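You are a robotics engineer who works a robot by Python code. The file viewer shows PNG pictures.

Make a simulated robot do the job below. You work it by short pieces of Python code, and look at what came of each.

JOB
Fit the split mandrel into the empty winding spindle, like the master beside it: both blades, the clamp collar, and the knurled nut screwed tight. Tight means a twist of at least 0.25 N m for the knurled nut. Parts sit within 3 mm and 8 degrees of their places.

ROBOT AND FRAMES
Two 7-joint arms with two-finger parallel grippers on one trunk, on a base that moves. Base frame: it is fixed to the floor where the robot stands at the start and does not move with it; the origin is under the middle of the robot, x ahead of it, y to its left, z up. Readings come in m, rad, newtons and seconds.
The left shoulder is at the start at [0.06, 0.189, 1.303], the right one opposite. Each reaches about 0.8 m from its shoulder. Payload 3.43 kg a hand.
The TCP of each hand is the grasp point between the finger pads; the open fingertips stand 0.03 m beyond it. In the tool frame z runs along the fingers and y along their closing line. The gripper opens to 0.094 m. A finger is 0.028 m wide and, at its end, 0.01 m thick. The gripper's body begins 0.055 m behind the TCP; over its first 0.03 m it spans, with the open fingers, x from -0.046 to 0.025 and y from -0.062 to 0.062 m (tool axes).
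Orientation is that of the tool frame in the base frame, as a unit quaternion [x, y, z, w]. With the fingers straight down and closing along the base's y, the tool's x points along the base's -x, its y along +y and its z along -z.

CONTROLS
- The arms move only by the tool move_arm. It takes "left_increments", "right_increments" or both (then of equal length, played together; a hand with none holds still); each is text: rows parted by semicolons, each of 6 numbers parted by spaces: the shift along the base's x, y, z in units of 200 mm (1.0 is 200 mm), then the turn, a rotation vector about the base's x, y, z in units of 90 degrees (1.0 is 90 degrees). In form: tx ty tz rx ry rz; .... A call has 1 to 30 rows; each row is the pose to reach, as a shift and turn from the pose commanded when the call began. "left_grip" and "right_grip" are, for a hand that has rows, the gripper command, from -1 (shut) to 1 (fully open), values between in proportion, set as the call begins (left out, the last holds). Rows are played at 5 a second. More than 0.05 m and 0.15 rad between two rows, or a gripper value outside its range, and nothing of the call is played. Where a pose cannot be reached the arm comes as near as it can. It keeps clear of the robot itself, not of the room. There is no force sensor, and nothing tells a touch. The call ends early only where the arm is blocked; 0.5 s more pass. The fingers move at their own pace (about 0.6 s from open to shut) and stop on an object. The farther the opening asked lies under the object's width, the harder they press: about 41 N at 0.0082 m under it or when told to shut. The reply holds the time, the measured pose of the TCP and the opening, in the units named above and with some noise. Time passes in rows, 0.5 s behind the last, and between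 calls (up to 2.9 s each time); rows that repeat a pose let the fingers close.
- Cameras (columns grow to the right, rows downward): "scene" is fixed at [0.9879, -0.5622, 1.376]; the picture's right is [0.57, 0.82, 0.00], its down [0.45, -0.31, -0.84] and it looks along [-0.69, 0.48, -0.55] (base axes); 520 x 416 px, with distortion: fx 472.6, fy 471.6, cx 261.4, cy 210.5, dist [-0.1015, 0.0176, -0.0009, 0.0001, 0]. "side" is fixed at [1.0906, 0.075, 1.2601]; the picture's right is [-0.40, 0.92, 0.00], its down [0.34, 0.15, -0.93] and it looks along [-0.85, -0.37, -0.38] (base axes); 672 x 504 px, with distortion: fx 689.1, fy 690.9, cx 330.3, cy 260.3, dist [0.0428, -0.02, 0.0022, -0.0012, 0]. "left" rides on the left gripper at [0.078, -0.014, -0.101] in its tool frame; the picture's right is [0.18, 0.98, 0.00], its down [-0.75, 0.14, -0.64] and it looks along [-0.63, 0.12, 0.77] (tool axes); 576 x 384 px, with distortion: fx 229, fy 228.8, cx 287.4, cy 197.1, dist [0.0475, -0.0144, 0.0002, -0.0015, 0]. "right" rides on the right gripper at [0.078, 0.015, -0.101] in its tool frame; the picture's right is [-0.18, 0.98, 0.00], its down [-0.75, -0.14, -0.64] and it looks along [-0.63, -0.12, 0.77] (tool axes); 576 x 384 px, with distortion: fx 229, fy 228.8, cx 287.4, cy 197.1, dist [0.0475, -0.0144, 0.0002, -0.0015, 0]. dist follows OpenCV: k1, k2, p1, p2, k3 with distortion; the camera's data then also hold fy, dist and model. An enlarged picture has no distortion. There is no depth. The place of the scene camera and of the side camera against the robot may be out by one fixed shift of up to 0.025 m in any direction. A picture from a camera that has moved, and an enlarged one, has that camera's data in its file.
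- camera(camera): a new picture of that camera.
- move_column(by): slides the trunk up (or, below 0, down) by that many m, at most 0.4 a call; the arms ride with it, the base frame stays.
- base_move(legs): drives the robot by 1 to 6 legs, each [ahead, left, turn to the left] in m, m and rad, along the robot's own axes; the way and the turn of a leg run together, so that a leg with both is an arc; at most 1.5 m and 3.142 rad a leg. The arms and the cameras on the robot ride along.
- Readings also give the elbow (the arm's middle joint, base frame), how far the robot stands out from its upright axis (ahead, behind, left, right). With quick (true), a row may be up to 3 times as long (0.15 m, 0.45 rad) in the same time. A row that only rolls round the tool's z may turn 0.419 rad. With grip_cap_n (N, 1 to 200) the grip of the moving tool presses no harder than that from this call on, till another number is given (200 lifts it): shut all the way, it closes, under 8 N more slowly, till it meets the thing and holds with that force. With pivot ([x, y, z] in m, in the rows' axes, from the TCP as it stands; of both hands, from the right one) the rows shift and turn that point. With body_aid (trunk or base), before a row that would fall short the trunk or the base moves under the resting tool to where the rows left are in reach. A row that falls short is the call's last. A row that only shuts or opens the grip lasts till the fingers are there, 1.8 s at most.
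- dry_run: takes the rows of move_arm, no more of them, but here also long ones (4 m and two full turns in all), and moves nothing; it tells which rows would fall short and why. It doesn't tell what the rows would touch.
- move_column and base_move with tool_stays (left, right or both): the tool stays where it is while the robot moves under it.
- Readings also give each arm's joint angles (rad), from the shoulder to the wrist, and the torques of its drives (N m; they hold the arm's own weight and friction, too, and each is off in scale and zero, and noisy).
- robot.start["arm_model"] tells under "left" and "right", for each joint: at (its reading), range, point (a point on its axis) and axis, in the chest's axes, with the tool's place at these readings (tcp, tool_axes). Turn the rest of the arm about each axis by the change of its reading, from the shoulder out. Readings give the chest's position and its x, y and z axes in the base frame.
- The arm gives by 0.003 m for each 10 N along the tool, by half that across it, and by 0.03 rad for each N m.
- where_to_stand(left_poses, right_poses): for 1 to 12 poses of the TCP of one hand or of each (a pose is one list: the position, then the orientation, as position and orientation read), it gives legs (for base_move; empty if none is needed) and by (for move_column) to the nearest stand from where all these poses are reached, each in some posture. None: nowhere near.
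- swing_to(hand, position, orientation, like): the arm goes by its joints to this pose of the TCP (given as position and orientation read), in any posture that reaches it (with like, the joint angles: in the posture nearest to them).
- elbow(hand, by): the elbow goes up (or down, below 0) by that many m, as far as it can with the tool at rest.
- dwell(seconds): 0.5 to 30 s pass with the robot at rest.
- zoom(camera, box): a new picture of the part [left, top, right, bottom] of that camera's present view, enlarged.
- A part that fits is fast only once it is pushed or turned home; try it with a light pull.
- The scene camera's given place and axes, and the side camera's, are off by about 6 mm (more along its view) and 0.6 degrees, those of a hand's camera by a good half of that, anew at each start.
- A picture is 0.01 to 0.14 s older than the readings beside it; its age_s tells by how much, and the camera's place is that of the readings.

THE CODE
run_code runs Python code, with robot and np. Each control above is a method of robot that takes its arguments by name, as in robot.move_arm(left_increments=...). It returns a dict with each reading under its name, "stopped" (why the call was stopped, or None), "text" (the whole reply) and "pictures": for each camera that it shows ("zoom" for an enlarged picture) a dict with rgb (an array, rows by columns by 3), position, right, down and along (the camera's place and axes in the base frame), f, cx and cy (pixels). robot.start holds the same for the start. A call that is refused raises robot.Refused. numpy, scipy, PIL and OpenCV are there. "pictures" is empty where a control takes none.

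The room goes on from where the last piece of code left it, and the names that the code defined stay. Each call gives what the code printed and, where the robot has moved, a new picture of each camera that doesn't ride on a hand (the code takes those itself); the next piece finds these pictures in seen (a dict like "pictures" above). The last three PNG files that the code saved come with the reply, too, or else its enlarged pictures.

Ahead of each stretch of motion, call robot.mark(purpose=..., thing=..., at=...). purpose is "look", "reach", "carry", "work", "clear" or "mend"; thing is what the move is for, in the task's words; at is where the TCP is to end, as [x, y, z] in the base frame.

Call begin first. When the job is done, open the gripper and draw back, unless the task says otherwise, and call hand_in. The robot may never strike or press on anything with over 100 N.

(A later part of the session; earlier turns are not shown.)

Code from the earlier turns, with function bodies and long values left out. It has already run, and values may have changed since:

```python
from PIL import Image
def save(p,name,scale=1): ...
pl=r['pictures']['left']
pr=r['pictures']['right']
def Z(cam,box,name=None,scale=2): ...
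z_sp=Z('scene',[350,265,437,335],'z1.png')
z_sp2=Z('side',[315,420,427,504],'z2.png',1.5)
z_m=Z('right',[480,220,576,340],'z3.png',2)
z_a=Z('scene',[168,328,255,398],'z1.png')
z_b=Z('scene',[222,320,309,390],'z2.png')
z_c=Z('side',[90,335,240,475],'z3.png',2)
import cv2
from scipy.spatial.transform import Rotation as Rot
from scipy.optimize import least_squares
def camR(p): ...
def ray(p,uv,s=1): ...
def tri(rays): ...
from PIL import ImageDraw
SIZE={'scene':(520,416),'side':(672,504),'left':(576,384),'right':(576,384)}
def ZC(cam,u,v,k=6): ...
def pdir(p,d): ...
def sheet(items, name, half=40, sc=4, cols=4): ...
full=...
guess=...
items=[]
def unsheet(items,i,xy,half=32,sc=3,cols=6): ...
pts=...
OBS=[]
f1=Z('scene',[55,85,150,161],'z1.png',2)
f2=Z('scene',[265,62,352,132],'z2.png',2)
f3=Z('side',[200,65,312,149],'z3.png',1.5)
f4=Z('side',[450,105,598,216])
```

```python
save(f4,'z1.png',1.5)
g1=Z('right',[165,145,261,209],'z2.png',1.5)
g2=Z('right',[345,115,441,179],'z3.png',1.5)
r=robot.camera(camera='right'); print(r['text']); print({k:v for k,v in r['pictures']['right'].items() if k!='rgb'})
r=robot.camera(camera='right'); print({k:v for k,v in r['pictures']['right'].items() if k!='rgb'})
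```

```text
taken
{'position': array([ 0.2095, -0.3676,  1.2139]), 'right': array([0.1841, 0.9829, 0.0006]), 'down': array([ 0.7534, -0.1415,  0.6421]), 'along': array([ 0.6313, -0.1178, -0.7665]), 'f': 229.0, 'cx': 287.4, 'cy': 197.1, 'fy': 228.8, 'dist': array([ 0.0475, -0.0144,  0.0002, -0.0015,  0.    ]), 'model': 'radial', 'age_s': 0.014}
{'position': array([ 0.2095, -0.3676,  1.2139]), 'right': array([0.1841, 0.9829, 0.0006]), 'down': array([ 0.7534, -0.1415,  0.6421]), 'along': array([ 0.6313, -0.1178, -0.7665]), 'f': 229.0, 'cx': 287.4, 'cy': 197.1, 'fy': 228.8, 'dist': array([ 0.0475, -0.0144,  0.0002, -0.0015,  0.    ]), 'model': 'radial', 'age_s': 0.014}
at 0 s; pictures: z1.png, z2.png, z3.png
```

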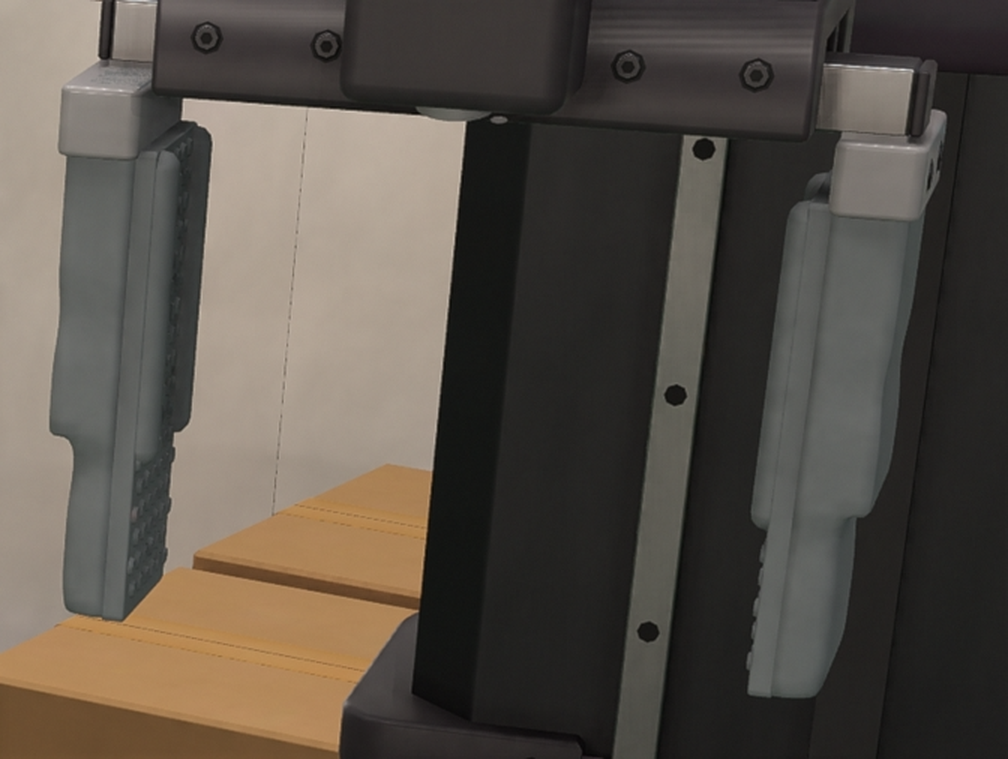

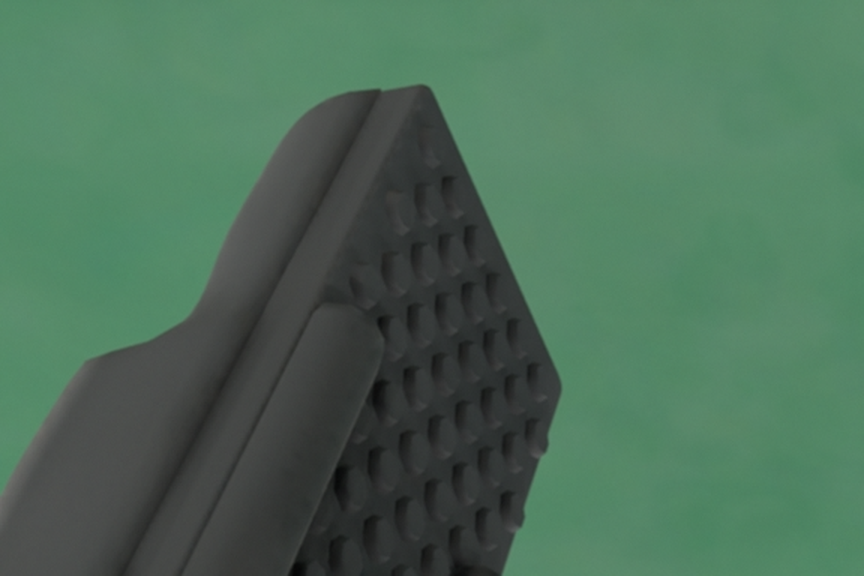

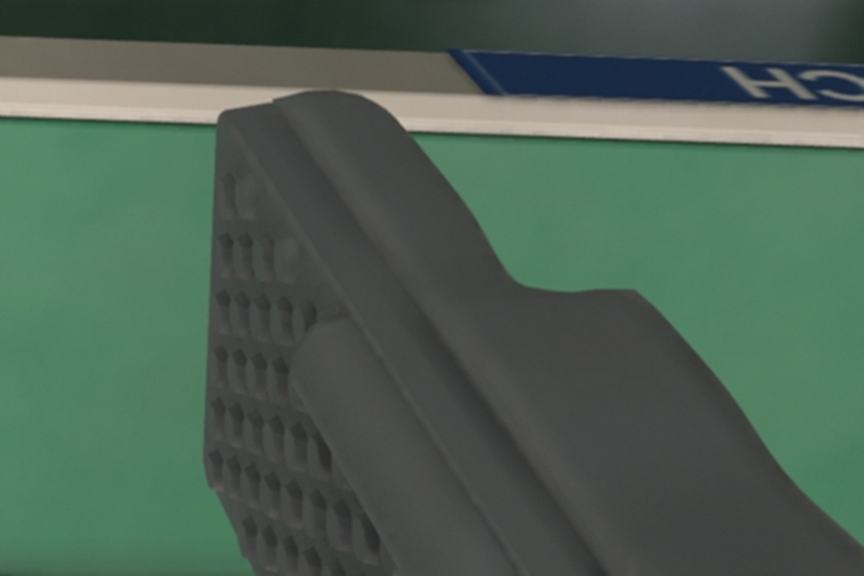

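```python
def px(uv,s): return (np.array(uv,float)+0.5)/s-0.5
# states: hand poses by reading
STATE={}
def add_state(key,r,hand):
    STATE[key]=dict(hand=hand,p=np.array(r[hand+'_position'],float),R=Rot.from_quat(r[hand+'_orientation']).as_matrix(),gap=r[hand+'_finger_gap'])
add_state('L0',robot.start,'left'); add_state('R0',robot.start,'right')
O=[]  # dict(cam,pic,uv,pt,camstate,ptstate,sig)
def ob(cam,pic,uv,pt,cs=None,ps=None,sig=1.0): O.append(dict(cam=cam,pic=pic,uv=np.array(uv,float),pt=pt,cs=cs,ps=ps,sig=sig))
for cam,n,z,uv in OBS: ob(cam,z,uv,n,cs={'left':'L0','right':'R0'}.get(cam),sig=0.7)
for cam,z,s,st,d in [('scene',f1,2,'R0',{'F--':(301,731),'F-+':(943,571),'F++':(877,515),'H1':(233,91),'H2':(370,66)}),
  ('scene',f2,2,'L0',{'F--':(321,764),'F-+':(800,627),'F++':(688,578),'H1':(431,149),'H2':(529,128),'H4':(850,58)}),
  ('side',f3,1.5,'R0',{'F--':(207,658),'F+-':(304,623),'F-+':(779,713),'H1':(176,15),'H3':(553,34),'H4':(667,39)}),
  ('side',f4,1.5,'L0',{'F--':(123,620),'F-+':(748,695),'H1':(206,38),'H2':(326,45),'H3':(627,66),'H4':(757,75)})]:
    for n,uv in d.items(): ob(cam,z,px(uv,s),n,ps=st,sig=1.5 if n[0]=='F' else 0.7)
ob('right',g1,px((427,83),1.5),'F+-',cs='R0',ps='R0',sig=3); ob('right',g1,px((563,385),1.5),'F--',cs='R0',ps='R0',sig=3)
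ob('right',g2,px((218,111),1.5),'F++',cs='R0',ps='R0',sig=3); ob('right',g2,px((204,470),1.5),'F-+',cs='R0',ps='R0',sig=6)
for n,a,b in [('SP',(z_sp,(544,218),2),(z_sp2,(482,467),1.5)),('COL',(z_a,(238,257),2),(z_c,(561,319),2)),('PEGs',(z_b,(472,167),2),(z_c,(1089,652),2))]:
    ob('scene',a[0],px(a[1],a[2]),n,sig=1.5); ob('side',b[0],px(b[1],b[2]),n,sig=1.5)
# nominal mounts
MOUNT={}
for h,k,p in (('left','L0',pl),('right','R0',pr)):
    S=STATE[k]; MOUNT[h]=(S['R'].T@(p['position']-S['p']), camR(p)@S['R'])
    print(h,MOUNT[h])
MOUNT['left']=(np.array([0.078,-0.014,-0.101]),MOUNT['left'][1]); MOUNT['right']=(np.array([0.078,0.015,-0.101]),MOUNT['right'][1])
def rv(v): return Rot.from_rotvec(v).as_matrix()
def toolpt(n,G,gap):
    if n[0]=='F':
        sx=1 if n[1]=='+' else -1; sy=1 if n[2]=='+' else -1
        return np.array([sx*G[0],sy*(gap/2+G[1]),G[2]])
    return np.array([G[3],{'H1':-G[4],'H2':-G[5],'H3':G[5],'H4':G[4]}[n],G[6]])
G0=np.array([0.014,0.0,0.03,-0.02,0.05,0.03,-0.065]); GS=np.array([0.001,0.001,0.0007,0.02,0.02,0.02,0.02])
def campose(cam,P,cs=None):
    d=P[cam]
    if cam in('scene','side'):
        return np.array(full[cam]['position'])+d[:3]+P['shift'], camR(full[cam])@rv(d[3:]).T
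    p,R=handpose(cs,P); t,Rm=MOUNT[cam]
    return p+R@(t+d[:3]), Rm@rv(d[3:]).T@R.T
def handpose(k,P):
    S=STATE[k]; d=P.get('st_'+k,np.zeros(6)); return S['p']+d[:3], rv(d[3:])@S['R']
def prj(pic,c,Rc,X):
    q=(np.atleast_2d(X)-c)@Rc.T; x,y=q[:,0]/q[:,2],q[:,1]/q[:,2]
    if pic.get('dist') is not None:
        k1,k2,p1,p2,k3=pic['dist']; r2=x*x+y*y; g=1+k1*r2+k2*r2*r2+k3*r2**3
        x,y=x*g+2*p1*x*y+p2*(r2+2*x*x), y*g+p1*(r2+2*y*y)+2*p2*x*y
    return np.stack([pic['f']*x+pic['cx'],pic.get('fy',pic['f'])*y+pic['cy']],1)
SP_SIG,SR_SIG=0.0006,0.002
def solve(verbose=True):
    global P,COV
    names=sorted({o['pt'] for o in O if o['ps'] is None})
    blocks={'shift':(np.zeros(3),np.full(3,0.015)),'G':(G0,GS)}
    for c in('scene','side'): blocks[c]=(np.zeros(6),np.array([.005]*3+[.008]*3))
    for c in('left','right'): blocks[c]=(np.zeros(6),np.array([.003]*3+[.005]*3))
    for k in STATE: blocks['st_'+k]=(np.zeros(6),np.array([STATE[k].get('sp',SP_SIG)]*3+[STATE[k].get('sr',SR_SIG)]*3))
    for n in names:
        os_=[o for o in O if o['pt']==n]; o_,d_=ray(os_[0]['pic'],os_[0]['uv'])
        blocks['pt_'+n]=(o_+d_*(0.84-o_[2])/d_[2],np.full(3,0.3))
    keys=list(blocks); x0=np.concatenate([blocks[k][0] for k in keys]); sg=np.concatenate([blocks[k][1] for k in keys])
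    idx={};i=0
    for k in keys: idx[k]=slice(i,i+len(blocks[k][0])); i+=len(blocks[k][0])
    def unpack(x): return {k:x[idx[k]] for k in keys}
    def res(x,raw=False):
        P=unpack(x); out=[]; cache={}
        for o in O:
            ck=(o['cam'],o['cs'])
            if ck not in cache: cache[ck]=campose(o['cam'],P,o['cs'])
            c,Rc=cache[ck]
            if o['ps']:
                if o['ps'] not in cache: cache[o['ps']]=handpose(o['ps'],P)
                p,R=cache[o['ps']]; X=p+R@toolpt(o['pt'],P['G'],STATE[o['ps']]['gap'])
            else: X=P['pt_'+o['pt']]
            e=prj(o['pic'],c,Rc,X)[0]-o['uv']; out.append(e if raw else e/o['sig'])
        if raw: return np.array(out)
        ex=[]
        for grp in (['T1','T2','T3','T4'],['S1','S2','S3','S4','M1','M2']):
            zs=np.array([P['pt_'+n][2] for n in grp if 'pt_'+n in P]); ex+=list((zs-zs.mean())/0.0002)
        return np.concatenate([np.ravel(out),(x-x0)/sg,ex])
    s=least_squares(res,x0,x_scale=np.minimum(sg,0.005),method='lm'); P=unpack(s.x)
    C=np.linalg.inv(s.jac.T@s.jac); sd=unpack(np.sqrt(np.diag(C))); COV=C
    if verbose:
        print('cost',2*s.cost,'n',2*len(O))
        for k in keys: print(k,P[k],'+-',sd[k])
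        for o,e in zip(O,res(s.x,True)):
            if np.linalg.norm(e)>2*o['sig']: print('  big',o['cam'],o['pt'],o['cs'],o['ps'],e)
solve()
```

```text
left (array([ 0.077 , -0.0152, -0.1007]), array([[ 0.1838,  0.983 ,  0.0018],
       [-0.7526,  0.1419, -0.643 ],
       [-0.6323,  0.1168,  0.7658]]))
right (array([ 0.0771,  0.0141, -0.0998]), array([[-0.1841,  0.9829,  0.0014],
       [-0.7534, -0.1402, -0.6425],
       [-0.6313, -0.1193,  0.7663]]))
cost 29.584461591874796 n 112
shift [-0.0092  0.0034  0.014 ] +- [0.0039 0.0036 0.0037]
G [ 0.0136  0.0008  0.0299 -0.0241  0.0394  0.0216 -0.0644] +- [0.0002 0.0002 0.0007 0.0004 0.0001 0.0001 0.0007]
scene [-0.0015  0.0002 -0.0014 -0.0059  0.0048  0.009 ] +- [0.0035 0.0036 0.0036 0.0011 0.0025 0.0019]
side [ 0.0005  0.0002  0.0029 -0.0052  0.0007  0.0085] +- [0.0035 0.0036 0.0035 0.001  0.0017 0.0017]
left [ 0.0046  0.0025  0.0001 -0.0039 -0.0019 -0.0003] +- [0.001  0.001  0.0012 0.0019 0.0026 0.0024]
right [-0.0019 -0.003   0.0021  0.0011  0.0016 -0.    ] +- [0.0004 0.0004 0.0009 0.0016 0.0022 0.0018]
st_L0 [-0.      0.0001  0.0008 -0.0004 -0.0008 -0.0005] +- [0.0005 0.0006 0.0005 0.0013 0.0018 0.0017]
st_R0 [ 0.     -0.0001 -0.0008 -0.0009  0.0003 -0.0006] +- [0.0005 0.0006 0.0005 0.0013 0.0017 0.0017]
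pt_COL [ 0.5363 -0.3959  0.8521] +- [0.001  0.0008 0.0012]
pt_M1 [0.7271 0.0683 0.8346] +- [0.0012 0.0012 0.0012]
pt_M2 [0.7494 0.1677 0.8346] +- [0.0016 0.0015 0.0012]
pt_PEGs [ 0.5615 -0.2823  0.8375] +- [0.001  0.0007 0.0012]
pt_S1 [ 0.5813 -0.1239  0.8346] +- [0.0009 0.0008 0.0011]
pt_S2 [ 0.604  -0.0243  0.8346] +- [0.001  0.0009 0.0012]
pt_S3 [ 0.7033 -0.0475  0.8346] +- [0.0011 0.001  0.0012]
pt_S4 [ 0.6808 -0.1464  0.8346] +- [0.0011 0.0009 0.0011]
pt_SP [ 0.642  -0.085   0.8995] +- [0.0011 0.0008 0.0011]
pt_T1 [ 0.4885 -0.4206  0.8325] +- [0.0008 0.0008 0.0011]
pt_T2 [ 0.5329 -0.2235  0.8323] +- [0.0008 0.0006 0.0011]
pt_T3 [ 0.6616 -0.2525  0.8324] +- [0.001  0.0008 0.0011]
pt_T4 [ 0.6172 -0.4496  0.8324] +- [0.001  0.0009 0.0011]
at 0 s; pictures: none, as the robot has not moved
```

```python
def cray(cam,pic,uv,s=1,cs=None):
    u,v=px(uv,s); c,Rc=campose(cam,P,cs)
    d=Rc.T@np.array([(u-pic['cx'])/pic['f'],(v-pic['cy'])/pic['f'],1]); return c,d/np.linalg.norm(d)
def onplane(r,p0,n):
    o,d=r; n=np.array(n,float); return o+d*((np.array(p0)-o)@n)/(d@n)
def onz(r,z): return onplane(r,[0,0,z],[0,0,1])
def circfit(X):
    X=np.array(X)[:,:2]; A=np.c_[2*X,np.ones(len(X))]; s=np.linalg.lstsq(A,(X**2).sum(1),rcond=None)[0]
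    r=np.sqrt(s[2]+s[0]**2+s[1]**2); return s[:2],r,np.linalg.norm(X-s[:2],axis=1)-r
def onaxis(r,xy):
    o,d=r; t=((np.array(xy[:2])-o[:2])@d[:2])/(d[:2]@d[:2]); X=o+t*d; return X[2],np.cross(d[:2]/np.linalg.norm(d[:2]),X[:2]-xy[:2])
zt=P['pt_SP'][2]
print('top face',circfit([onz(cray('side',z_sp2,u,1.5),zt) for u in [(330,465),(635,475),(478,369),(490,567)]]))
print('chamfer',circfit([onz(cray('side',z_sp2,u,1.5),zt) for u in [(383,463),(581,470),(478,402)]]))
print('bore',circfit([onz(cray('side',z_sp2,u,1.5),zt-0.0007) for u in [(392,470),(572,478),(478,417)]]))
for dz in (0.001,0.002,0.003,0.004):
    a=[onz(cray('side',z_sp2,u,1.5),zt-dz) for u in [(440,524),(531,441)]]; b=[onz(cray('scene',z_sp,u,2),zt-dz) for u in [(573,261),(506,192)]]
    for q in(a,b):
        d=q[0]-q[1]; ang=np.arctan2(d[1],d[0]); print(dz,np.degrees(ang),'offset',np.cross(d[:2]/np.linalg.norm(d[:2]),q[0][:2]-P['pt_SP'][:2]))
bA=Z('side',[100,340,212,436],'z1.png',2)
bB=Z('side',[135,368,247,470],'z2.png',2)
bBs=Z('scene',[225,298,325,380],'z3.png',2)
```

```text
top face (array([ 0.6418, -0.0851]), np.float64(0.01402360812333434), array([ 0.0001,  0.0001, -0.0001, -0.0001]))
chamfer (array([ 0.6418, -0.0851]), np.float64(0.009143567318051868), array([0., 0., 0.]))
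bore (array([ 0.6422, -0.0849]), np.float64(0.00831698284934674), array([0., 0., 0.]))
0.001 -13.741244158743958 offset 0.000799589869259771
0.001 -11.603341487075674 offset -0.0008146474684634284
0.002 -13.74124415874397 offset 0.00010585903613166909
0.002 -11.603341487075681 offset -7.373914561229237e-06
0.003 -13.741244158744085 offset -0.0005878717969964489
0.003 -11.603341487075603 offset 0.0007998996393409379
0.004 -13.74124415874389 offset -0.001281602630124517
0.004 -11.60334148707586 offset 0.00160717319324316
at 0 s; pictures: z1.png, z2.png, z3.png
```

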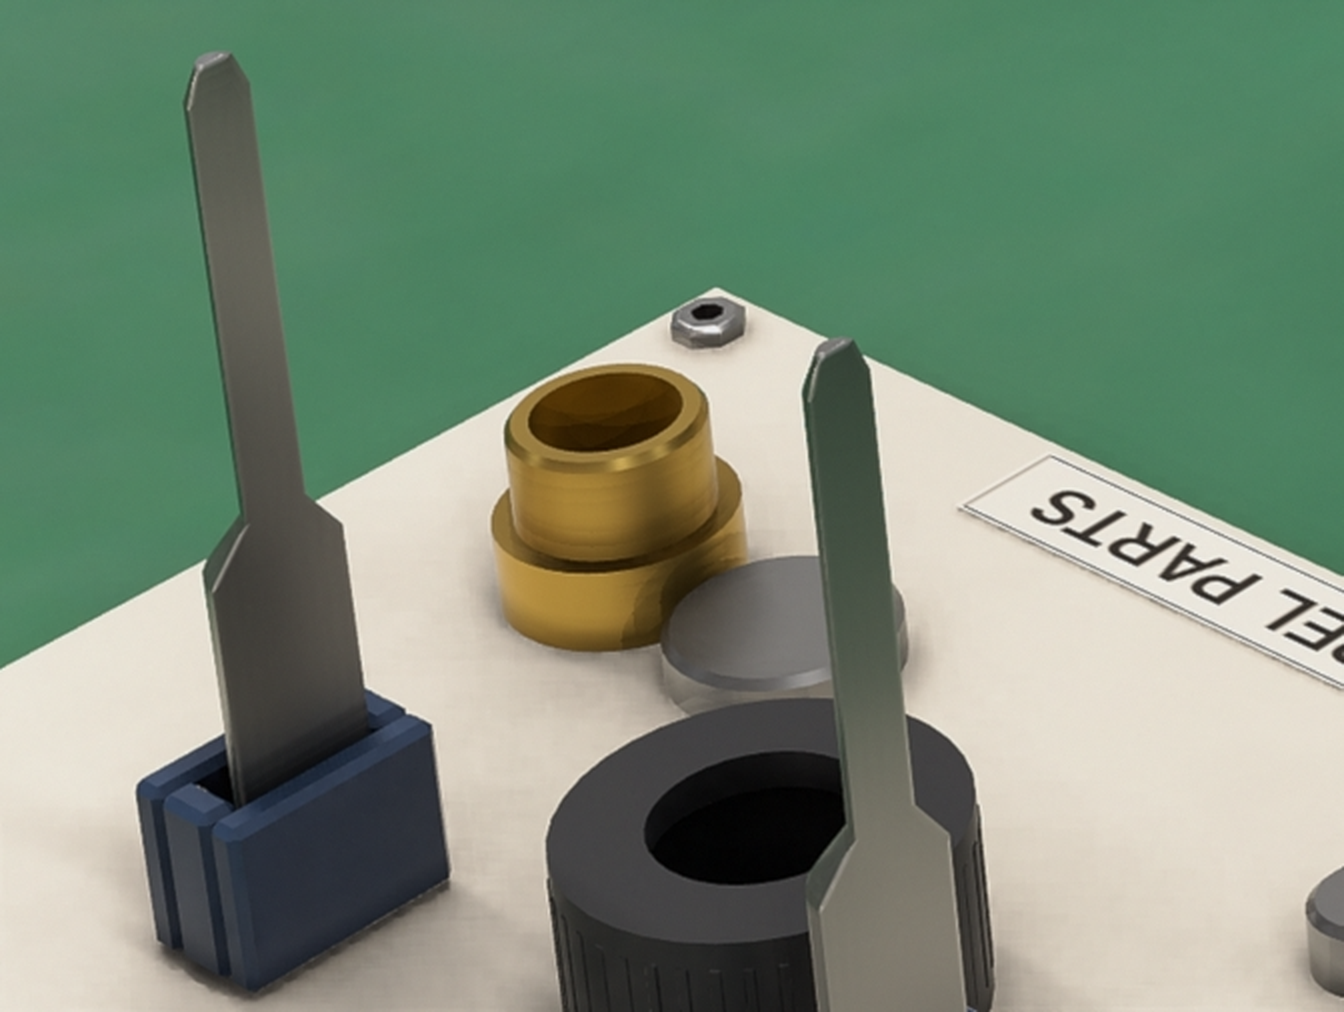

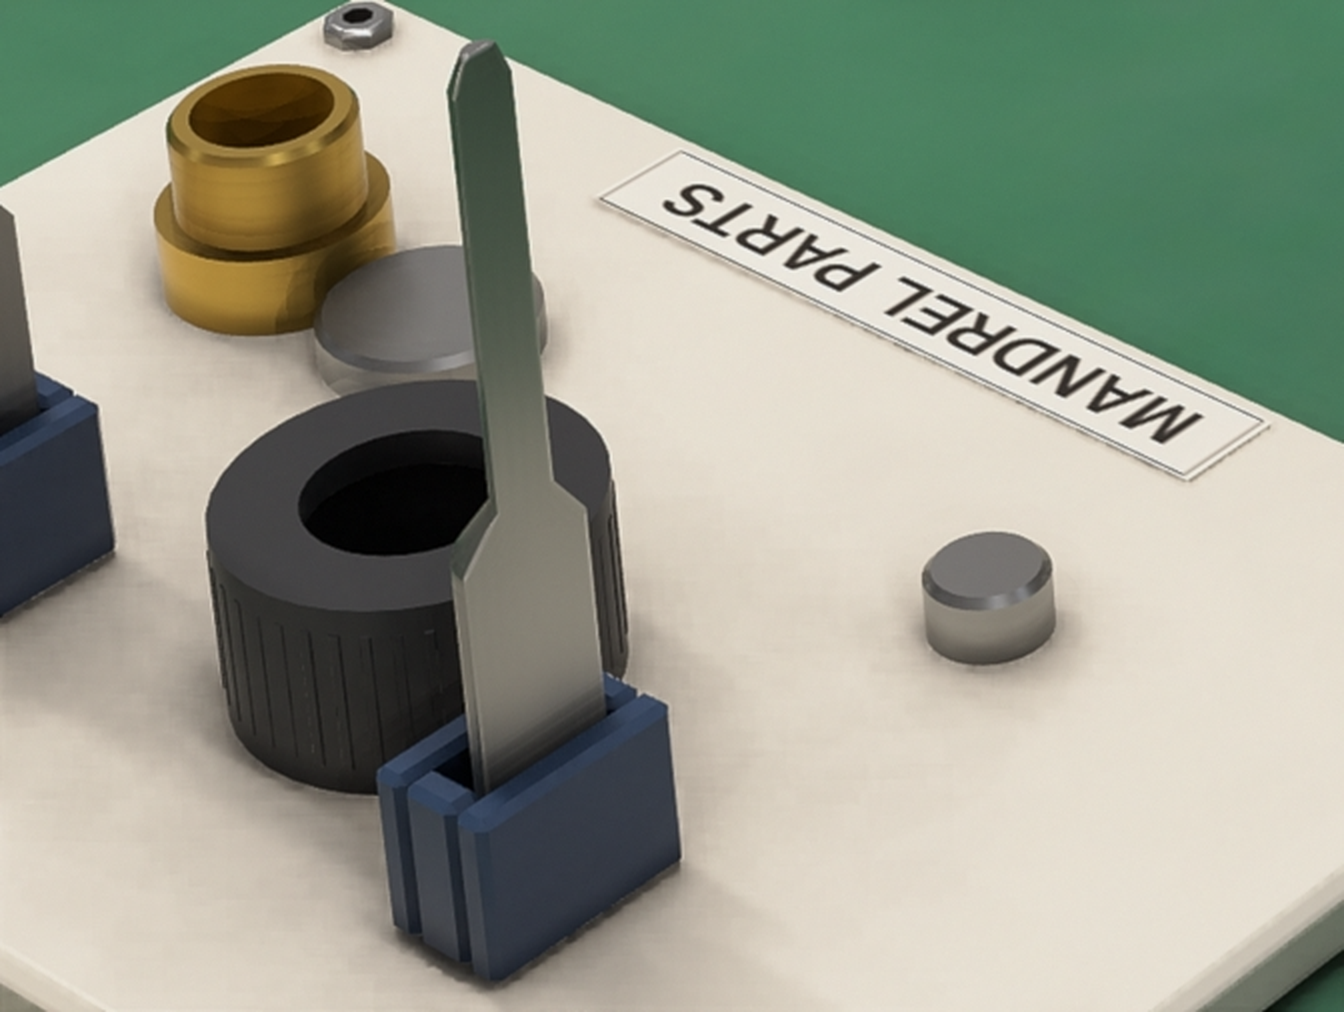

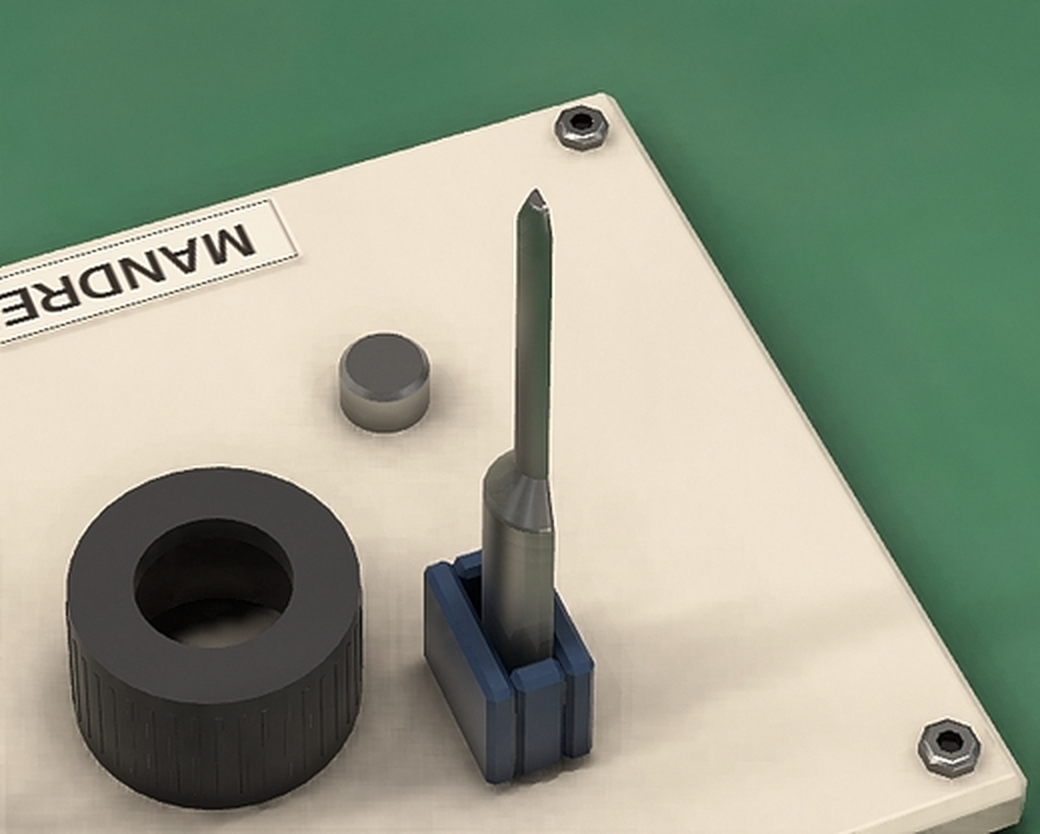

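```python
ANG=np.radians(-12.7); U=np.array([np.cos(ANG),np.sin(ANG),0]); N=np.array([-np.sin(ANG),np.cos(ANG),0]); ZZ=np.array([0,0,1.])
def uvz(X): return np.array([X@U,X@N,X[2]])
BL={}
for nm,zs,zd,sc_,sd_ in [('A',z_a,bA,{'tip':(531,104),'sh':(575,496),'nk':(568,432)},{'tip':(220,60),'sh':(215,592),'nk':(248,524),'fnk':(304,493),'fsh':(342,525),'ch':(189,110),'fch':(250,83),'lo':(243,800),'flo':(367,727)}),
   ('B',bBs,bB,{'tip':(539,198),'sh':(552,531),'nk':(549,477)},{'tip':(484,48),'sh':(464,582),'nk':(497,514),'fnk':(554,482),'fsh':(587,512),'ch':(453,100),'fch':(511,71),'lo':(485,790),'flo':(605,712)})]:
    T={}
    for k in sc_:
        X,e=tri([cray('scene',zs,sc_[k],2),cray('side',zd,sd_[k],2)]); T[k]=X; print(nm,k,X,uvz(X),e)
    for k in sd_:
        X=onplane(cray('side',zd,sd_[k],2),T['sh'],N); print('   ',k,uvz(X))
    BL[nm]=T
# collar
zc=P['pt_COL'][2]
print('collar hole',circfit([onz(cray('side',bA,u,2),zc) for u in [(528,419),(683,401),(606,370),(604,450)]]))
print('collar hole scene',circfit([onz(cray('scene',z_a,u,2),zc) for u in [(172,262),(303,252),(240,203),(236,310)]]))
C=P['pt_COL']
for lab,u in [('neck L',(509,500)),('neck R',(716,470)),('flange L',(496,560)),('flange R',(744,510))]: print(lab,onaxis(cray('side',bA,u,2),C))
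def onfront(r,xy,rad):
    o,d=r; a=d[:2]@d[:2]; w=o[:2]-xy[:2]; b=w@d[:2]; t=(-b-np.sqrt(b*b-a*(w@w-rad**2)))/a; return (o+t*d)[2]
print('flange top',onfront(cray('side',bA,(620,573),2),C,0.013),'bottom',onfront(cray('side',bA,(615,651),2),C,0.013))
Nt,e=tri([cray('scene',z_b,(274,423),2),cray('side',bB,(410,492),2)]); print('nut',Nt,e)
print('nut hole',circfit([onz(cray('scene',z_b,u,2),Nt[2]) for u in [(181,425),(367,420),(274,347),(274,498)]]))
print('nut outer',circfit([onz(cray('scene',z_b,u,2),Nt[2]) for u in [(104,428),(444,420),(274,287),(274,562)]]))
print('nut outer side',circfit([onz(cray('side',bB,u,2),Nt[2]) for u in [(206,520),(610,470),(430,380),(380,610)]]))
print('nut bottom',onfront(cray('scene',z_b,(277,686),2),Nt,0.0205))
SPc=P['pt_SP']
print('thread L,R',onaxis(cray('side',z_sp2,(320,580),1.5),SPc),onaxis(cray('side',z_sp2,(640,580),1.5),SPc))
print('thread bottom',onfront(cray('scene',z_sp,(522,417),2),SPc,0.015))
# master
Mc=(P['pt_M1']+ (SPc-P['pt_S1'])); print('master axis',Mc)
for lab,u in [('tip',(1040,537)),('neck',(905,392)),('collar top',(889,374)),('nut top',(876,354)),('housing top',(790,265))]: print(lab,onaxis(cray('right',z_m,u,2,'R0'),Mc))
```

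```text
A tip [ 0.5998 -0.3833  0.9305] [ 0.6694 -0.2421  0.9305] [0.0001, 0.0001]
A sh [ 0.6075 -0.386   0.8738] [ 0.6775 -0.243   0.8738] [0.0, 0.0]
A nk [ 0.6036 -0.3843  0.8798] [ 0.6733 -0.2422  0.8798] [0.0, 0.0]
    tip [ 0.6687 -0.243   0.93  ]
    sh [ 0.6775 -0.243   0.8738]
    nk [ 0.6727 -0.243   0.8793]
    fnk [ 0.6659 -0.243   0.8794]
    fsh [ 0.6621 -0.243   0.8737]
    ch [ 0.6729 -0.243   0.9264]
    fch [ 0.6657 -0.243   0.9261]
    lo [ 0.6777 -0.243   0.8493]
    flo [ 0.6623 -0.243   0.8497]
B tip [ 0.6194 -0.2957  0.9305] [ 0.6693 -0.1523  0.9305] [0.0001, 0.0001]
B sh [ 0.6273 -0.2983  0.8738] [ 0.6775 -0.1531  0.8738] [0.0002, 0.0002]
B nk [ 0.6237 -0.2963  0.88  ] [ 0.6736 -0.1519  0.88  ] [0.0002, 0.0002]
    tip [ 0.6685 -0.1531  0.9299]
    sh [ 0.6777 -0.1531  0.8737]
    nk [ 0.6728 -0.1531  0.879 ]
    fnk [ 0.6655 -0.1531  0.8786]
    fsh [ 0.6618 -0.1531  0.873 ]
    ch [ 0.6729 -0.1531  0.9262]
    fch [ 0.6656 -0.1531  0.9259]
    lo [ 0.6779 -0.1531  0.8491]
    flo [ 0.662  -0.1531  0.849 ]
collar hole (array([ 0.536 , -0.3961]), np.float64(0.00836808513953661), array([-0.0001, -0.0001,  0.0001,  0.0001]))
collar hole scene (array([ 0.5362, -0.3958]), np.float64(0.008340147848014465), array([-0.0002, -0.0002,  0.0002,  0.0002]))
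neck L (np.float64(0.84297801300322), array(0.0112))
neck R (np.float64(0.8426589342259418), array(-0.0109))
flange L (np.float64(0.8357521692831003), array(0.0134))
flange R (np.float64(0.8370941006270511), array(-0.0135))
flange top 0.8394640626742758 bottom 0.8297194598677018
nut [ 0.5931 -0.3328  0.8528] [0.0001, 0.0001]
nut hole (array([ 0.593 , -0.3327]), np.float64(0.011415768055125909), array([-0., -0.,  0.,  0.]))
nut outer (array([ 0.5929, -0.3326]), np.float64(0.02082454671852965), array([-0., -0.,  0.,  0.]))
nut outer side (array([ 0.5929, -0.3329]), np.float64(0.020897854671028115), array([-0., -0.,  0.,  0.]))
nut bottom 0.8295904004532658
thread L,R (np.float64(0.8862413818820247), array(0.0149)) (np.float64(0.8877059134006606), array(-0.0149))
thread bottom 0.8774624657228351
master axis [0.7878 0.1071 0.8996]
tip (np.float64(0.9793632913565736), array(-0.0004))
neck (np.float64(0.9281521541666113), array(-0.0008))
collar top (np.float64(0.9212864805046241), array(-0.0007))
nut top (np.float64(0.9140129469787632), array(0.0006))
housing top (np.float64(0.8763419981175317), array(-0.0004))
at 0 s; pictures: none, as the robot has not moved
```

```python
RD=Rot.from_quat([0,1,0,0]).as_matrix()
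def Ryaw(y): return rv([0,0,y])@RD
CMD=dict(p=np.array(robot.start['right_position'],float),yaw=0.0)
def rows_txt(poses):
    return '; '.join(' '.join(f'{v:.5f}' for v in list((np.array(p)-CMD['p'])/0.2)+[0,0,(y-CMD['yaw'])/(np.pi/2)]) for p,y in poses)
def grip(gap): return float(np.clip(2*gap/0.094-1,-1,1))
YB=ANG
gB=U*0.6695+N*(-0.1531-0.0015)+ZZ*0.9355
gA=U*0.6695+N*(-0.243-0.0015)+ZZ*0.9405
sp=P['pt_SP'].copy()
print(gB,gA,sp)
poses=[(gB+[0,0,0.05],YB),(gB,YB),(gB+[0,0,0.085],YB),(sp+[0,0,0.12],YB),(sp+[0,0,0.085],YB),(gA,YB),(sp+[0,0,0.13],YB+np.pi/2),(sp+[0,0,0.13],YB+np.pi),(sp+[0,0,0.03],YB+np.pi),(sp+[0,0,0.03],YB+np.pi/2),(sp+[0,0,0.03],YB),(sp+[0,0,0.03],YB-np.pi/2),(sp+[0,0,0.03],YB-2.5)]
r=robot.dry_run(right_increments=rows_txt(poses)); print(r['text'])
```

```text
[ 0.6191 -0.298   0.9355] [ 0.5994 -0.3857  0.9405] [ 0.642  -0.085   0.8995]
right hand would fall short: row 1, 2, 3, 4, 5, 6, 7, 8, 9, 10, 11, 12, 13 (row 1: joint 6 at its end (1 is at the shoulder); short by 0.007 m and 0.0 rad; no clear posture reaches the last pose from here; it does with the base 0.1 m ahead and 0.0 to the left; it does with the tool turned by [0.209, -0.471, 0.0] rad about the base axes; with body_aid the robot looks for a place from which the rows are in reach)
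at 0 s; pictures: scene, side
```

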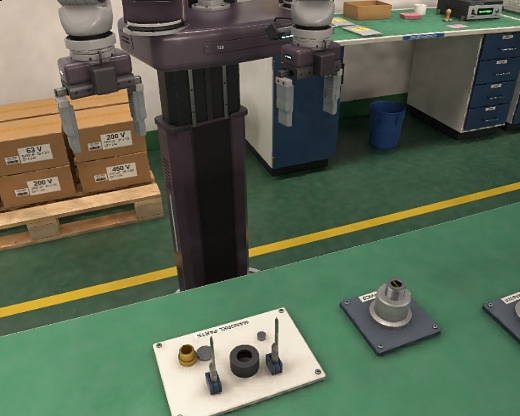

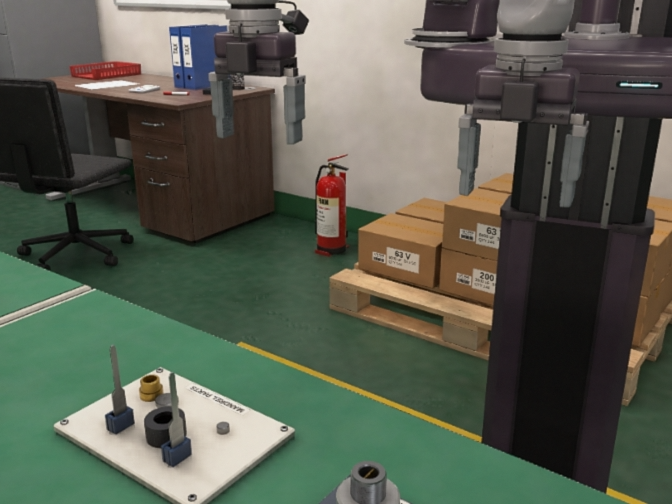

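```python
AM=robot.start['arm_model']
def fk(hand,q,full_=False):
    m=AM[hand]; R=np.eye(3); t=np.zeros(3); pts=[]
    for i in range(7):
        a=np.array(m['axis'][i]); a/=np.linalg.norm(a); p=np.array(m['point'][i]); pts.append(R@p+t)
        Ri=rv(a*(q[i]-m['at'][i])); t=t+R@(p-Ri@p); R=R@Ri
    T=R@np.array(m['tcp'])+t; Rt=R@np.array(m['tool_axes']).T
    return (T,Rt,np.array(pts)) if full_ else (T,Rt)
rng=np.array(AM['right']['range'])
def ik(p,R,q0,margin=0.0):
    def f(q):
        T,Rt=fk('right',q); return np.r_[(T-p)*100,Rot.from_matrix(Rt@R.T).as_rotvec()*30,0.01*(q-q0)]
    s=least_squares(f,np.clip(q0,rng[:,0]+margin+1e-3,rng[:,1]-margin-1e-3),bounds=(rng[:,0]+margin,rng[:,1]-margin)); return s.x,np.linalg.norm(s.fun[:6])
q0=np.array(robot.start['right_joint angles'])
for dz in (-0.45,-0.38,-0.3,-0.2,-0.1):
    out=[]
    for d in (0.40,0.44,0.48,0.52,0.56,0.6):
        q,e=ik(np.array([0.0587+d,-0.187,dz]),RD,q0*[0,1,1,1,0,1,0],0.08); out.append('ok' if e<0.02 else 'no')
    print(dz,out)
for u in [(300,239),(700,247),(1100,262)]:
    print('edge',uvz(onz(ray(pr,u,2),0.82)),onz(ray(pr,u,2),0.82))
for u in [(420,117),(460,120),(985,145)]: print('leg foot',onz(ray(pr,u,2),0.0))
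print('leg foot L',onz(ray(pl,(762,235),2),0.0))
qd=Rot.from_matrix(Ryaw(YB)).as_quat().tolist(); qd2=Rot.from_matrix(Ryaw(YB+np.pi)).as_quat().tolist()
r=robot.where_to_stand(right_poses=[list(gB)+qd,list(gA)+qd,list(sp+[0,0,0.13])+qd,list(sp+[0,0,0.13])+qd2,list(sp+[0,0,0.03])+qd2,[0.536,-0.396,0.87]+qd]); print(r['text'])
```

```text
-0.45 ['ok', 'ok', 'ok', 'ok', 'no', 'no']
-0.38 ['ok', 'ok', 'ok', 'ok', 'no', 'no']
-0.3 ['ok', 'ok', 'ok', 'ok', 'no', 'no']
-0.2 ['ok', 'ok', 'ok', 'no', 'no', 'no']
-0.1 ['ok', 'no', 'no', 'no', 'no', 'no']
edge [ 0.4489 -0.5427  0.82  ] [ 0.3186 -0.6281  0.82  ]
edge [ 0.4417 -0.1969  0.82  ] [ 0.3876 -0.2892  0.82  ]
edge [0.446  0.1559 0.82  ] [0.4693 0.054  0.82  ]
leg foot [ 0.3381 -0.7477  0.    ]
leg foot [ 0.3592 -0.661   0.    ]
leg foot [0.6401 0.523  0.    ]
leg foot L [0.6305 0.5116 0.    ]
legs: [[0.15, 0.0, 0.0]]
by: 0.0
at 0 s; pictures: scene, side
```

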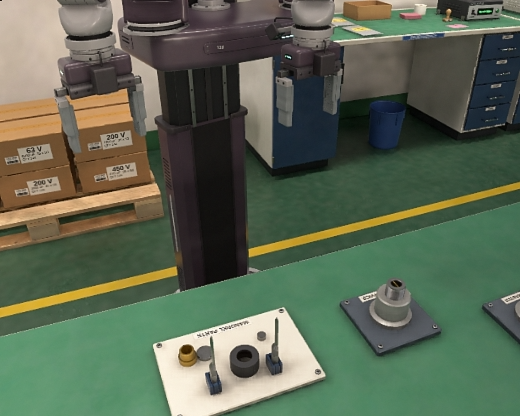

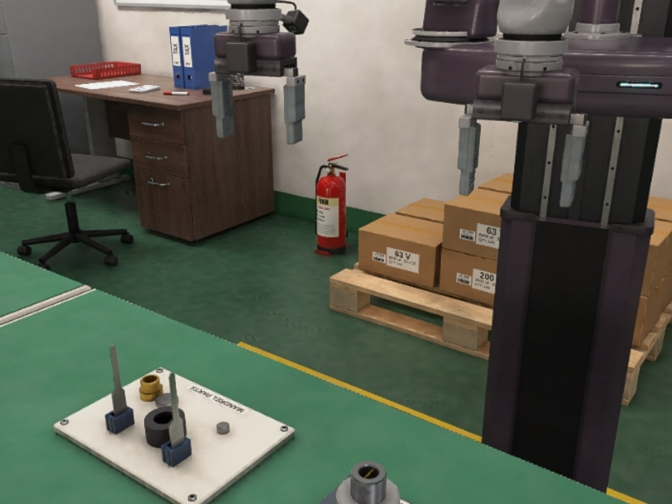

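```python
robot.mark(purpose='reach',thing='first blade',at=[0.50,-0.26,1.114])
r=robot.base_move(legs=[[0.115,0.01,0.28]]); print(r['text']); rb=r
pl1=robot.camera(camera='left')['pictures']['left']; pr1=robot.camera(camera='right')['pictures']['right']
save(pl1,'l.png',1.5); save(pr1,'r.png',1.5)
```

```text
clock: 1.9
left_position: [0.4555, 0.0904, 1.09]
left_orientation: [-0.14, 0.99, 0.0, -0.001]
left_finger_gap: 0.0939
left_joint angles: [-0.653, 0.445, 0.415, 1.822, 0.0, 0.459, 0.653]
left_joint torques: [-0.42, -8.71, -5.63, -2.1, -0.18, 0.06, 0.13]
left_elbow: [0.3128, 0.1491, 1.5241]
right_position: [0.492, -0.2622, 1.1129]
right_orientation: [-0.14, 0.99, 0.0, -0.001]
right_finger_gap: 0.0942
right_joint angles: [0.703, 0.243, 0.44, 2.084, 0.0, 0.375, -0.703]
right_joint torques: [1.41, -10.41, -6.71, -2.6, 0.0, -0.06, -0.2]
right_elbow: [0.3718, -0.2074, 1.5567]
trunk travel left (down, up): [-0.875, 0.115]
robot x, y, heading: [0.1115, 0.0241, 0.284]
stands out: [0.404, 0.261, 0.279, 0.444]
chest position: [0.1131, 0.0253, 1.3008]
chest axes: [[0.9615, 0.275, -0.0015], [-0.2749, 0.9615, 0.0011], [0.0018, -0.0006, 1.0]]
at 2 s; pictures: scene, side, l.png, r.png
```

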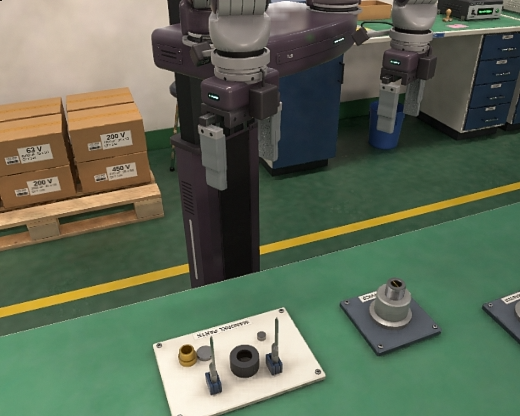

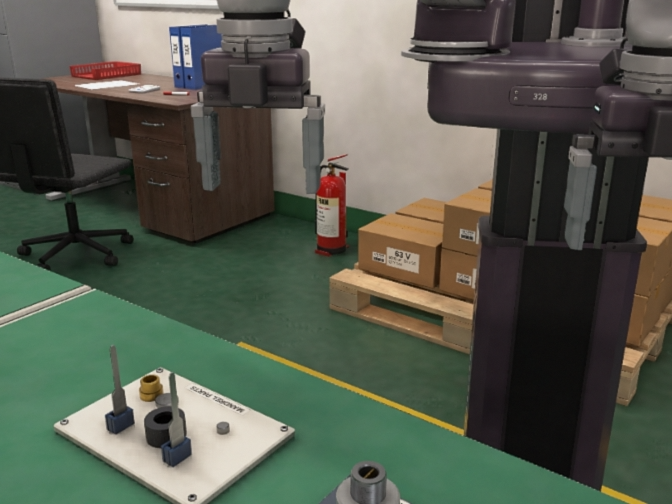

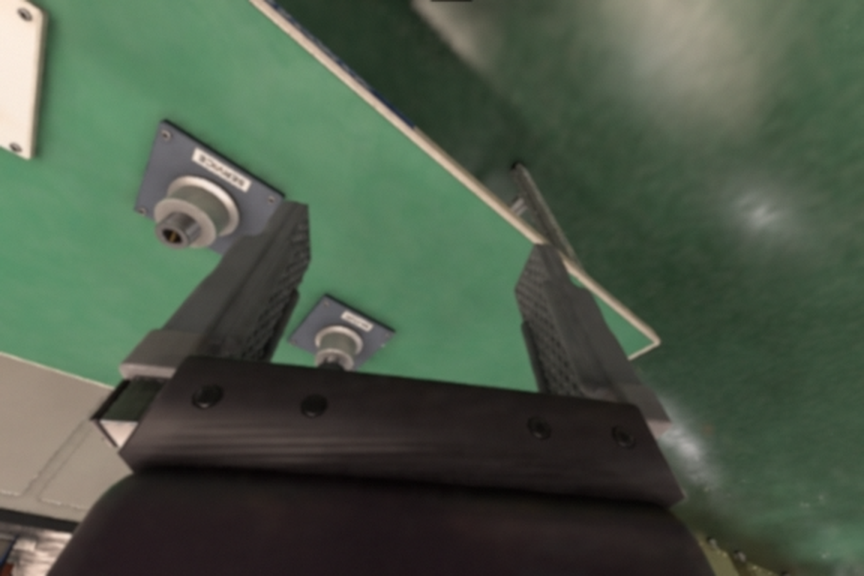

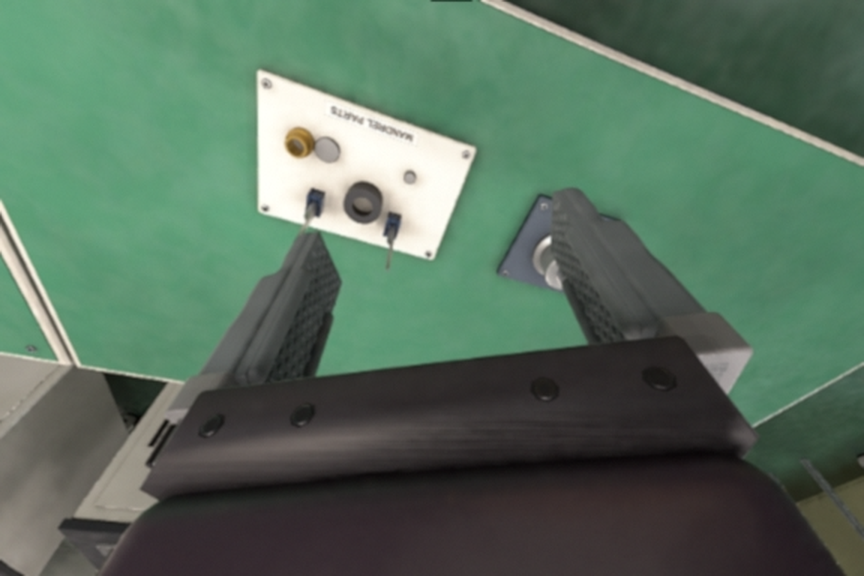

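```python
add_state('L1',rb,'left'); add_state('R1',rb,'right')
FULL=dict(full); FULL['left']=pl1; FULL['right']=pr1
def world(n,ps=None):
    if ps is None: return P['pt_'+n]
    p,R=handpose(ps,P); return p+R@toolpt(n,P['G'],STATE[ps]['gap'])
def zoomat(cam,X,cs=None,k=6):
    c,Rc=campose(cam,P,cs); uv=prj(FULL[cam],c,Rc,X)[0]; W,H=SIZE[cam]
    if not(2<uv[0]<W-2 and 2<uv[1]<H-2) or (Rc@(X-c))[2]<0: return None,None
    z=ZC(cam,*uv,k=k); return z,prj(z,c,Rc,X)[0]
def gather(spec):
    its=[];meta=[]
    for cam,cs,ps,names in spec:
        for n in names:
            z,uv=zoomat(cam,world(n,ps),cs)
            if z is not None: its.append((f'{cam} {n} {ps or ""}',z,uv)); meta.append((cam,n,cs,ps))
    return its,meta
items,meta=gather([('right','R1',None,['T1','T2','T3','T4','S1','S4','COL','PEGs']),('left','L1',None,['T2','T3','S1','S2','S4','M2','SP']),
 ('side',None,'R1',['H1','H2','H3','H4','F--','F-+']),('scene',None,'R1',['H1','H2']),('side',None,'L1',['H1','H2','F--','F+-']),('scene',None,'L1',['H1','H2','F-+'])])
sheet(items,'s.png',half=32,sc=3,cols=6)
CMD=dict(p=np.array(rb['right_position'],float),yaw=0.281)
r=robot.dry_run(right_increments=rows_txt(poses)); print(r['text'])
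```

```text
every row is in reach
at 2 s; pictures: scene, side, s.png
```

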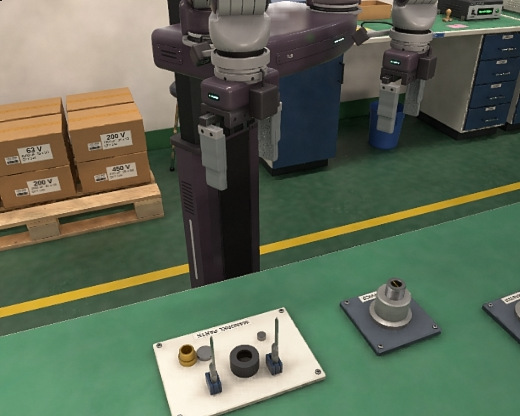

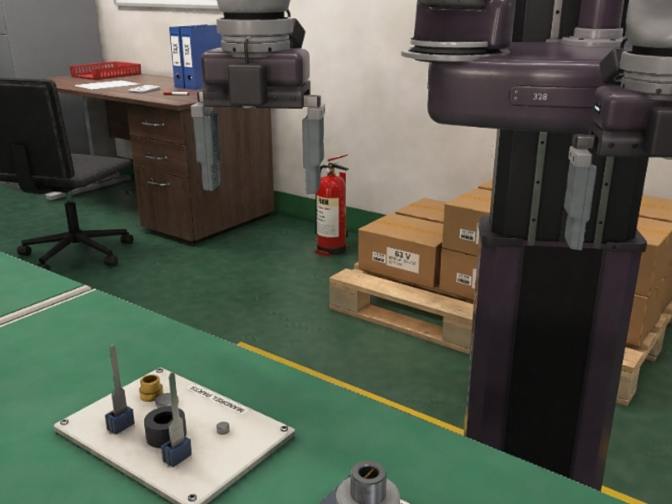

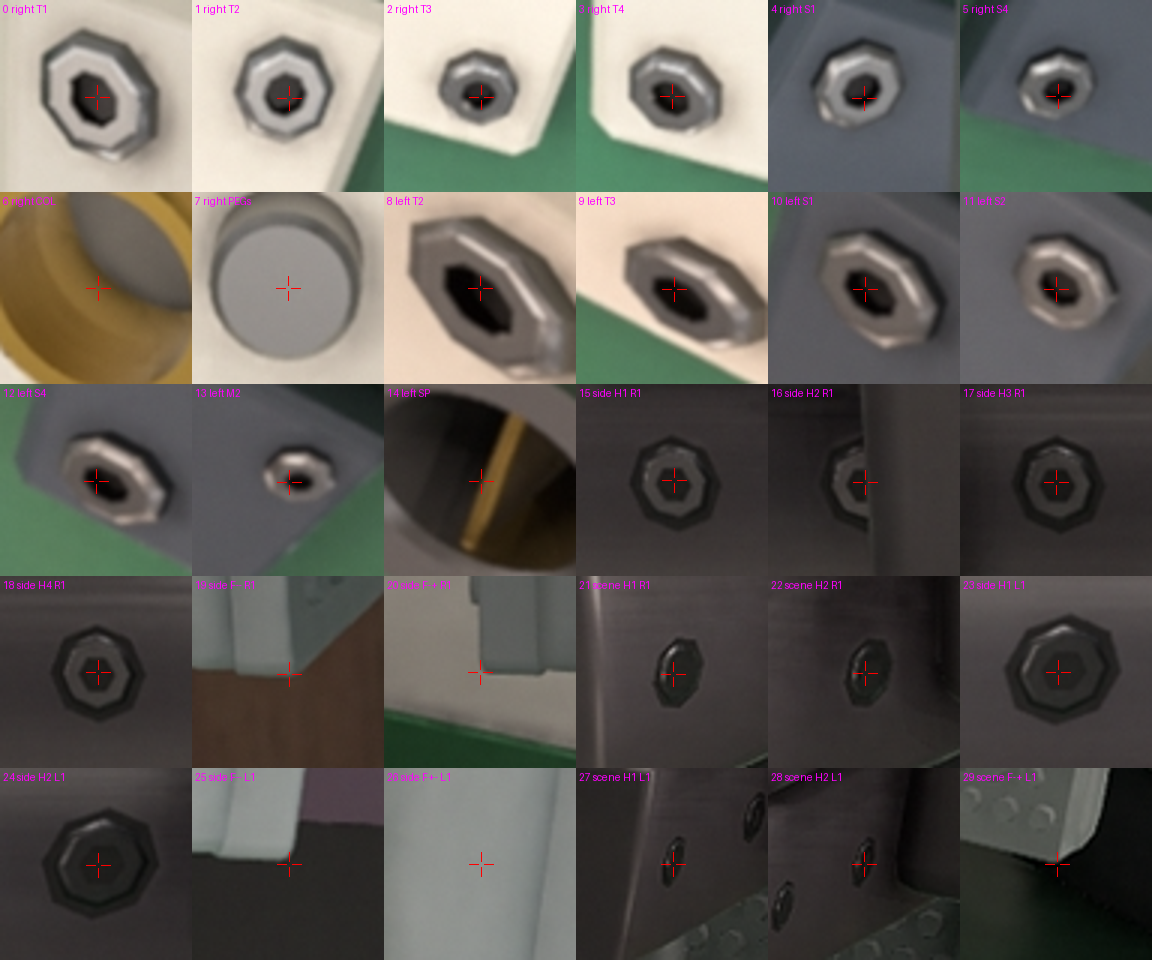

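```python
def take(d,sig=0.8,**kw):
    for i,xy in d.items():
        cam,n,cs,ps=meta[i]; ob(cam,items[i][1],unsheet(items,i,xy,**kw),n,cs=cs,ps=ps,sig=sig*(2 if n[0]=='F' else 1))
take({0:(94,99),1:(285,94),2:(479,96),3:(672,97),4:(861,91),5:(1058,94),7:(286,292),8:(477,298),9:(680,299),10:(868,294),11:(1060,290),12:(106,484),13:(299,481),
15:(672,483),17:(1057,485),18:(96,675),19:(291,677),20:(482,673),21:(681,674),22:(872,674),23:(1062,670),24:(100,864),25:(293,861),27:(675,862),28:(865,862),29:(1056,861)})
solve(False); print(P['pt_SP'],P['pt_COL'],P['shift'],P['st_R1'])
def blade_pts():
    out={}
    for nm,zs,zd,a,b in [('A',z_a,bA,[(531,104),(575,496)],[(220,60),(215,592)]),('B',bBs,bB,[(539,198),(552,531)],[(484,48),(464,582)])]:
        out[nm]=[uvz(tri([cray('scene',zs,i,2),cray('side',zd,j,2)])[0]) for i,j in zip(a,b)]
    return out
print(blade_pts())
from scipy.interpolate import CubicSpline, PchipInterpolator
def path(way,n=None,vmax=0.04,wmax=0.14,blend=0.03):
    # way: list of (p,yaw) after the commanded pose; rounded corners, eased ends
    W=np.array([np.r_[CMD['p'],CMD['yaw']*vmax/wmax]]+[np.r_[p,y*vmax/wmax] for p,y in way])
    ln=lambda d: max(np.linalg.norm(d[:3]),abs(d[3]))
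    pts=[W[0]]
    for i in range(1,len(W)-1):
        a,b,c=W[i-1],W[i],W[i+1]; bl=blend[i-1] if isinstance(blend,(list,tuple)) else blend
        r1=min(bl,0.5*ln(b-a)); r2=min(bl,0.5*ln(c-b)); s=b+(a-b)/ln(a-b)*r1; e=b+(c-b)/ln(c-b)*r2
        for t in np.linspace(0,1,12): pts.append((1-t)**2*s+2*t*(1-t)*b+t*t*e)
    pts.append(W[-1]); pts=np.array(pts)
    s=np.r_[0,np.cumsum([ln(d)+1e-9 for d in np.diff(pts,axis=0)])]; L=s[-1]
    if n is None: n=max(2,int(np.ceil(L/vmax))+2)
    v=np.minimum(1,np.minimum((np.arange(n)+0.8)/2.0,(n-np.arange(n)-0.4)/2.8)); t=np.cumsum(v)/v.sum()*L
    Q=np.stack([np.interp(t,s,pts[:,k]) for k in range(4)],1)
    return [(q[:3],q[3]*wmax/vmax) for q in Q]
LOG=[]
def go(poses,gap=None,cap=None,show=True):
    kw={}
    if gap is not None: kw['right_grip']=grip(gap)
    if cap is not None: kw['grip_cap_n']=cap
    r=robot.move_arm(right_increments=rows_txt(poses),**kw)
    CMD['p']=np.array(poses[-1][0],float); CMD['yaw']=poses[-1][1]
    R=Rot.from_quat(r['right_orientation']).as_matrix(); e=Rot.from_matrix(R@Ryaw(CMD['yaw']).T).as_rotvec()
    LOG.append((CMD['p'].copy(),CMD['yaw'],{k:v for k,v in r.items() if k!='pictures'}))
    if show: print('t',r['clock'],'stopped',r['stopped'],'pos',r['right_position'],'err mm',(np.array(r['right_position'])-CMD['p'])*1000,'rot err',e,'gap',r['right_finger_gap'],'\n  q',r['right_joint angles'],'tau',r['right_joint torques'],'chest z',r['chest position'][2])
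    return r
bp=blade_pts()
gB=U*(bp['B'][0][0])+N*(bp['B'][1][1]-0.0013)+ZZ*(bp['B'][0][2]-0.022+0.03)
ps_=path([(gB+[0,0,0.055],YB),(gB,YB)],blend=0.03)
print(len(ps_),gB)
robot.mark(purpose='reach',thing='first blade',at=gB.tolist())
r=go(ps_,gap=0.03); add_state('R2',r,'right')
FULL['right']=robot.camera(camera='right')['pictures']['right']; save(FULL['right'],'r.png',1.5)
```

```text
[ 0.6418 -0.0852  0.8996] [ 0.5362 -0.3959  0.8521] [-0.0093  0.0033  0.0139] [ 0.0003  0.0002 -0.      0.0004  0.0006 -0.0009]
{'A': [array([ 0.6693, -0.2421,  0.9306]), array([ 0.6774, -0.243 ,  0.8739])], 'B': [array([ 0.6692, -0.1524,  0.9305]), array([ 0.6775, -0.1532,  0.8739])]}
8 [ 0.6189 -0.2979  0.9385]
t 4.6 stopped None pos [0.6186, -0.2974, 0.9391] err mm [-0.2594  0.4536  0.572 ] rot err [ 0.0027  0.0057 -0.0008] gap 0.0299 
  q [0.656, 0.99, 0.394, 1.382, 0.003, 0.379, -0.159] tau [0.84, -15.85, -8.33, -2.77, -0.07, 0.11, -0.17] chest z 1.3024
at 5 s; pictures: scene, side, r.png
```

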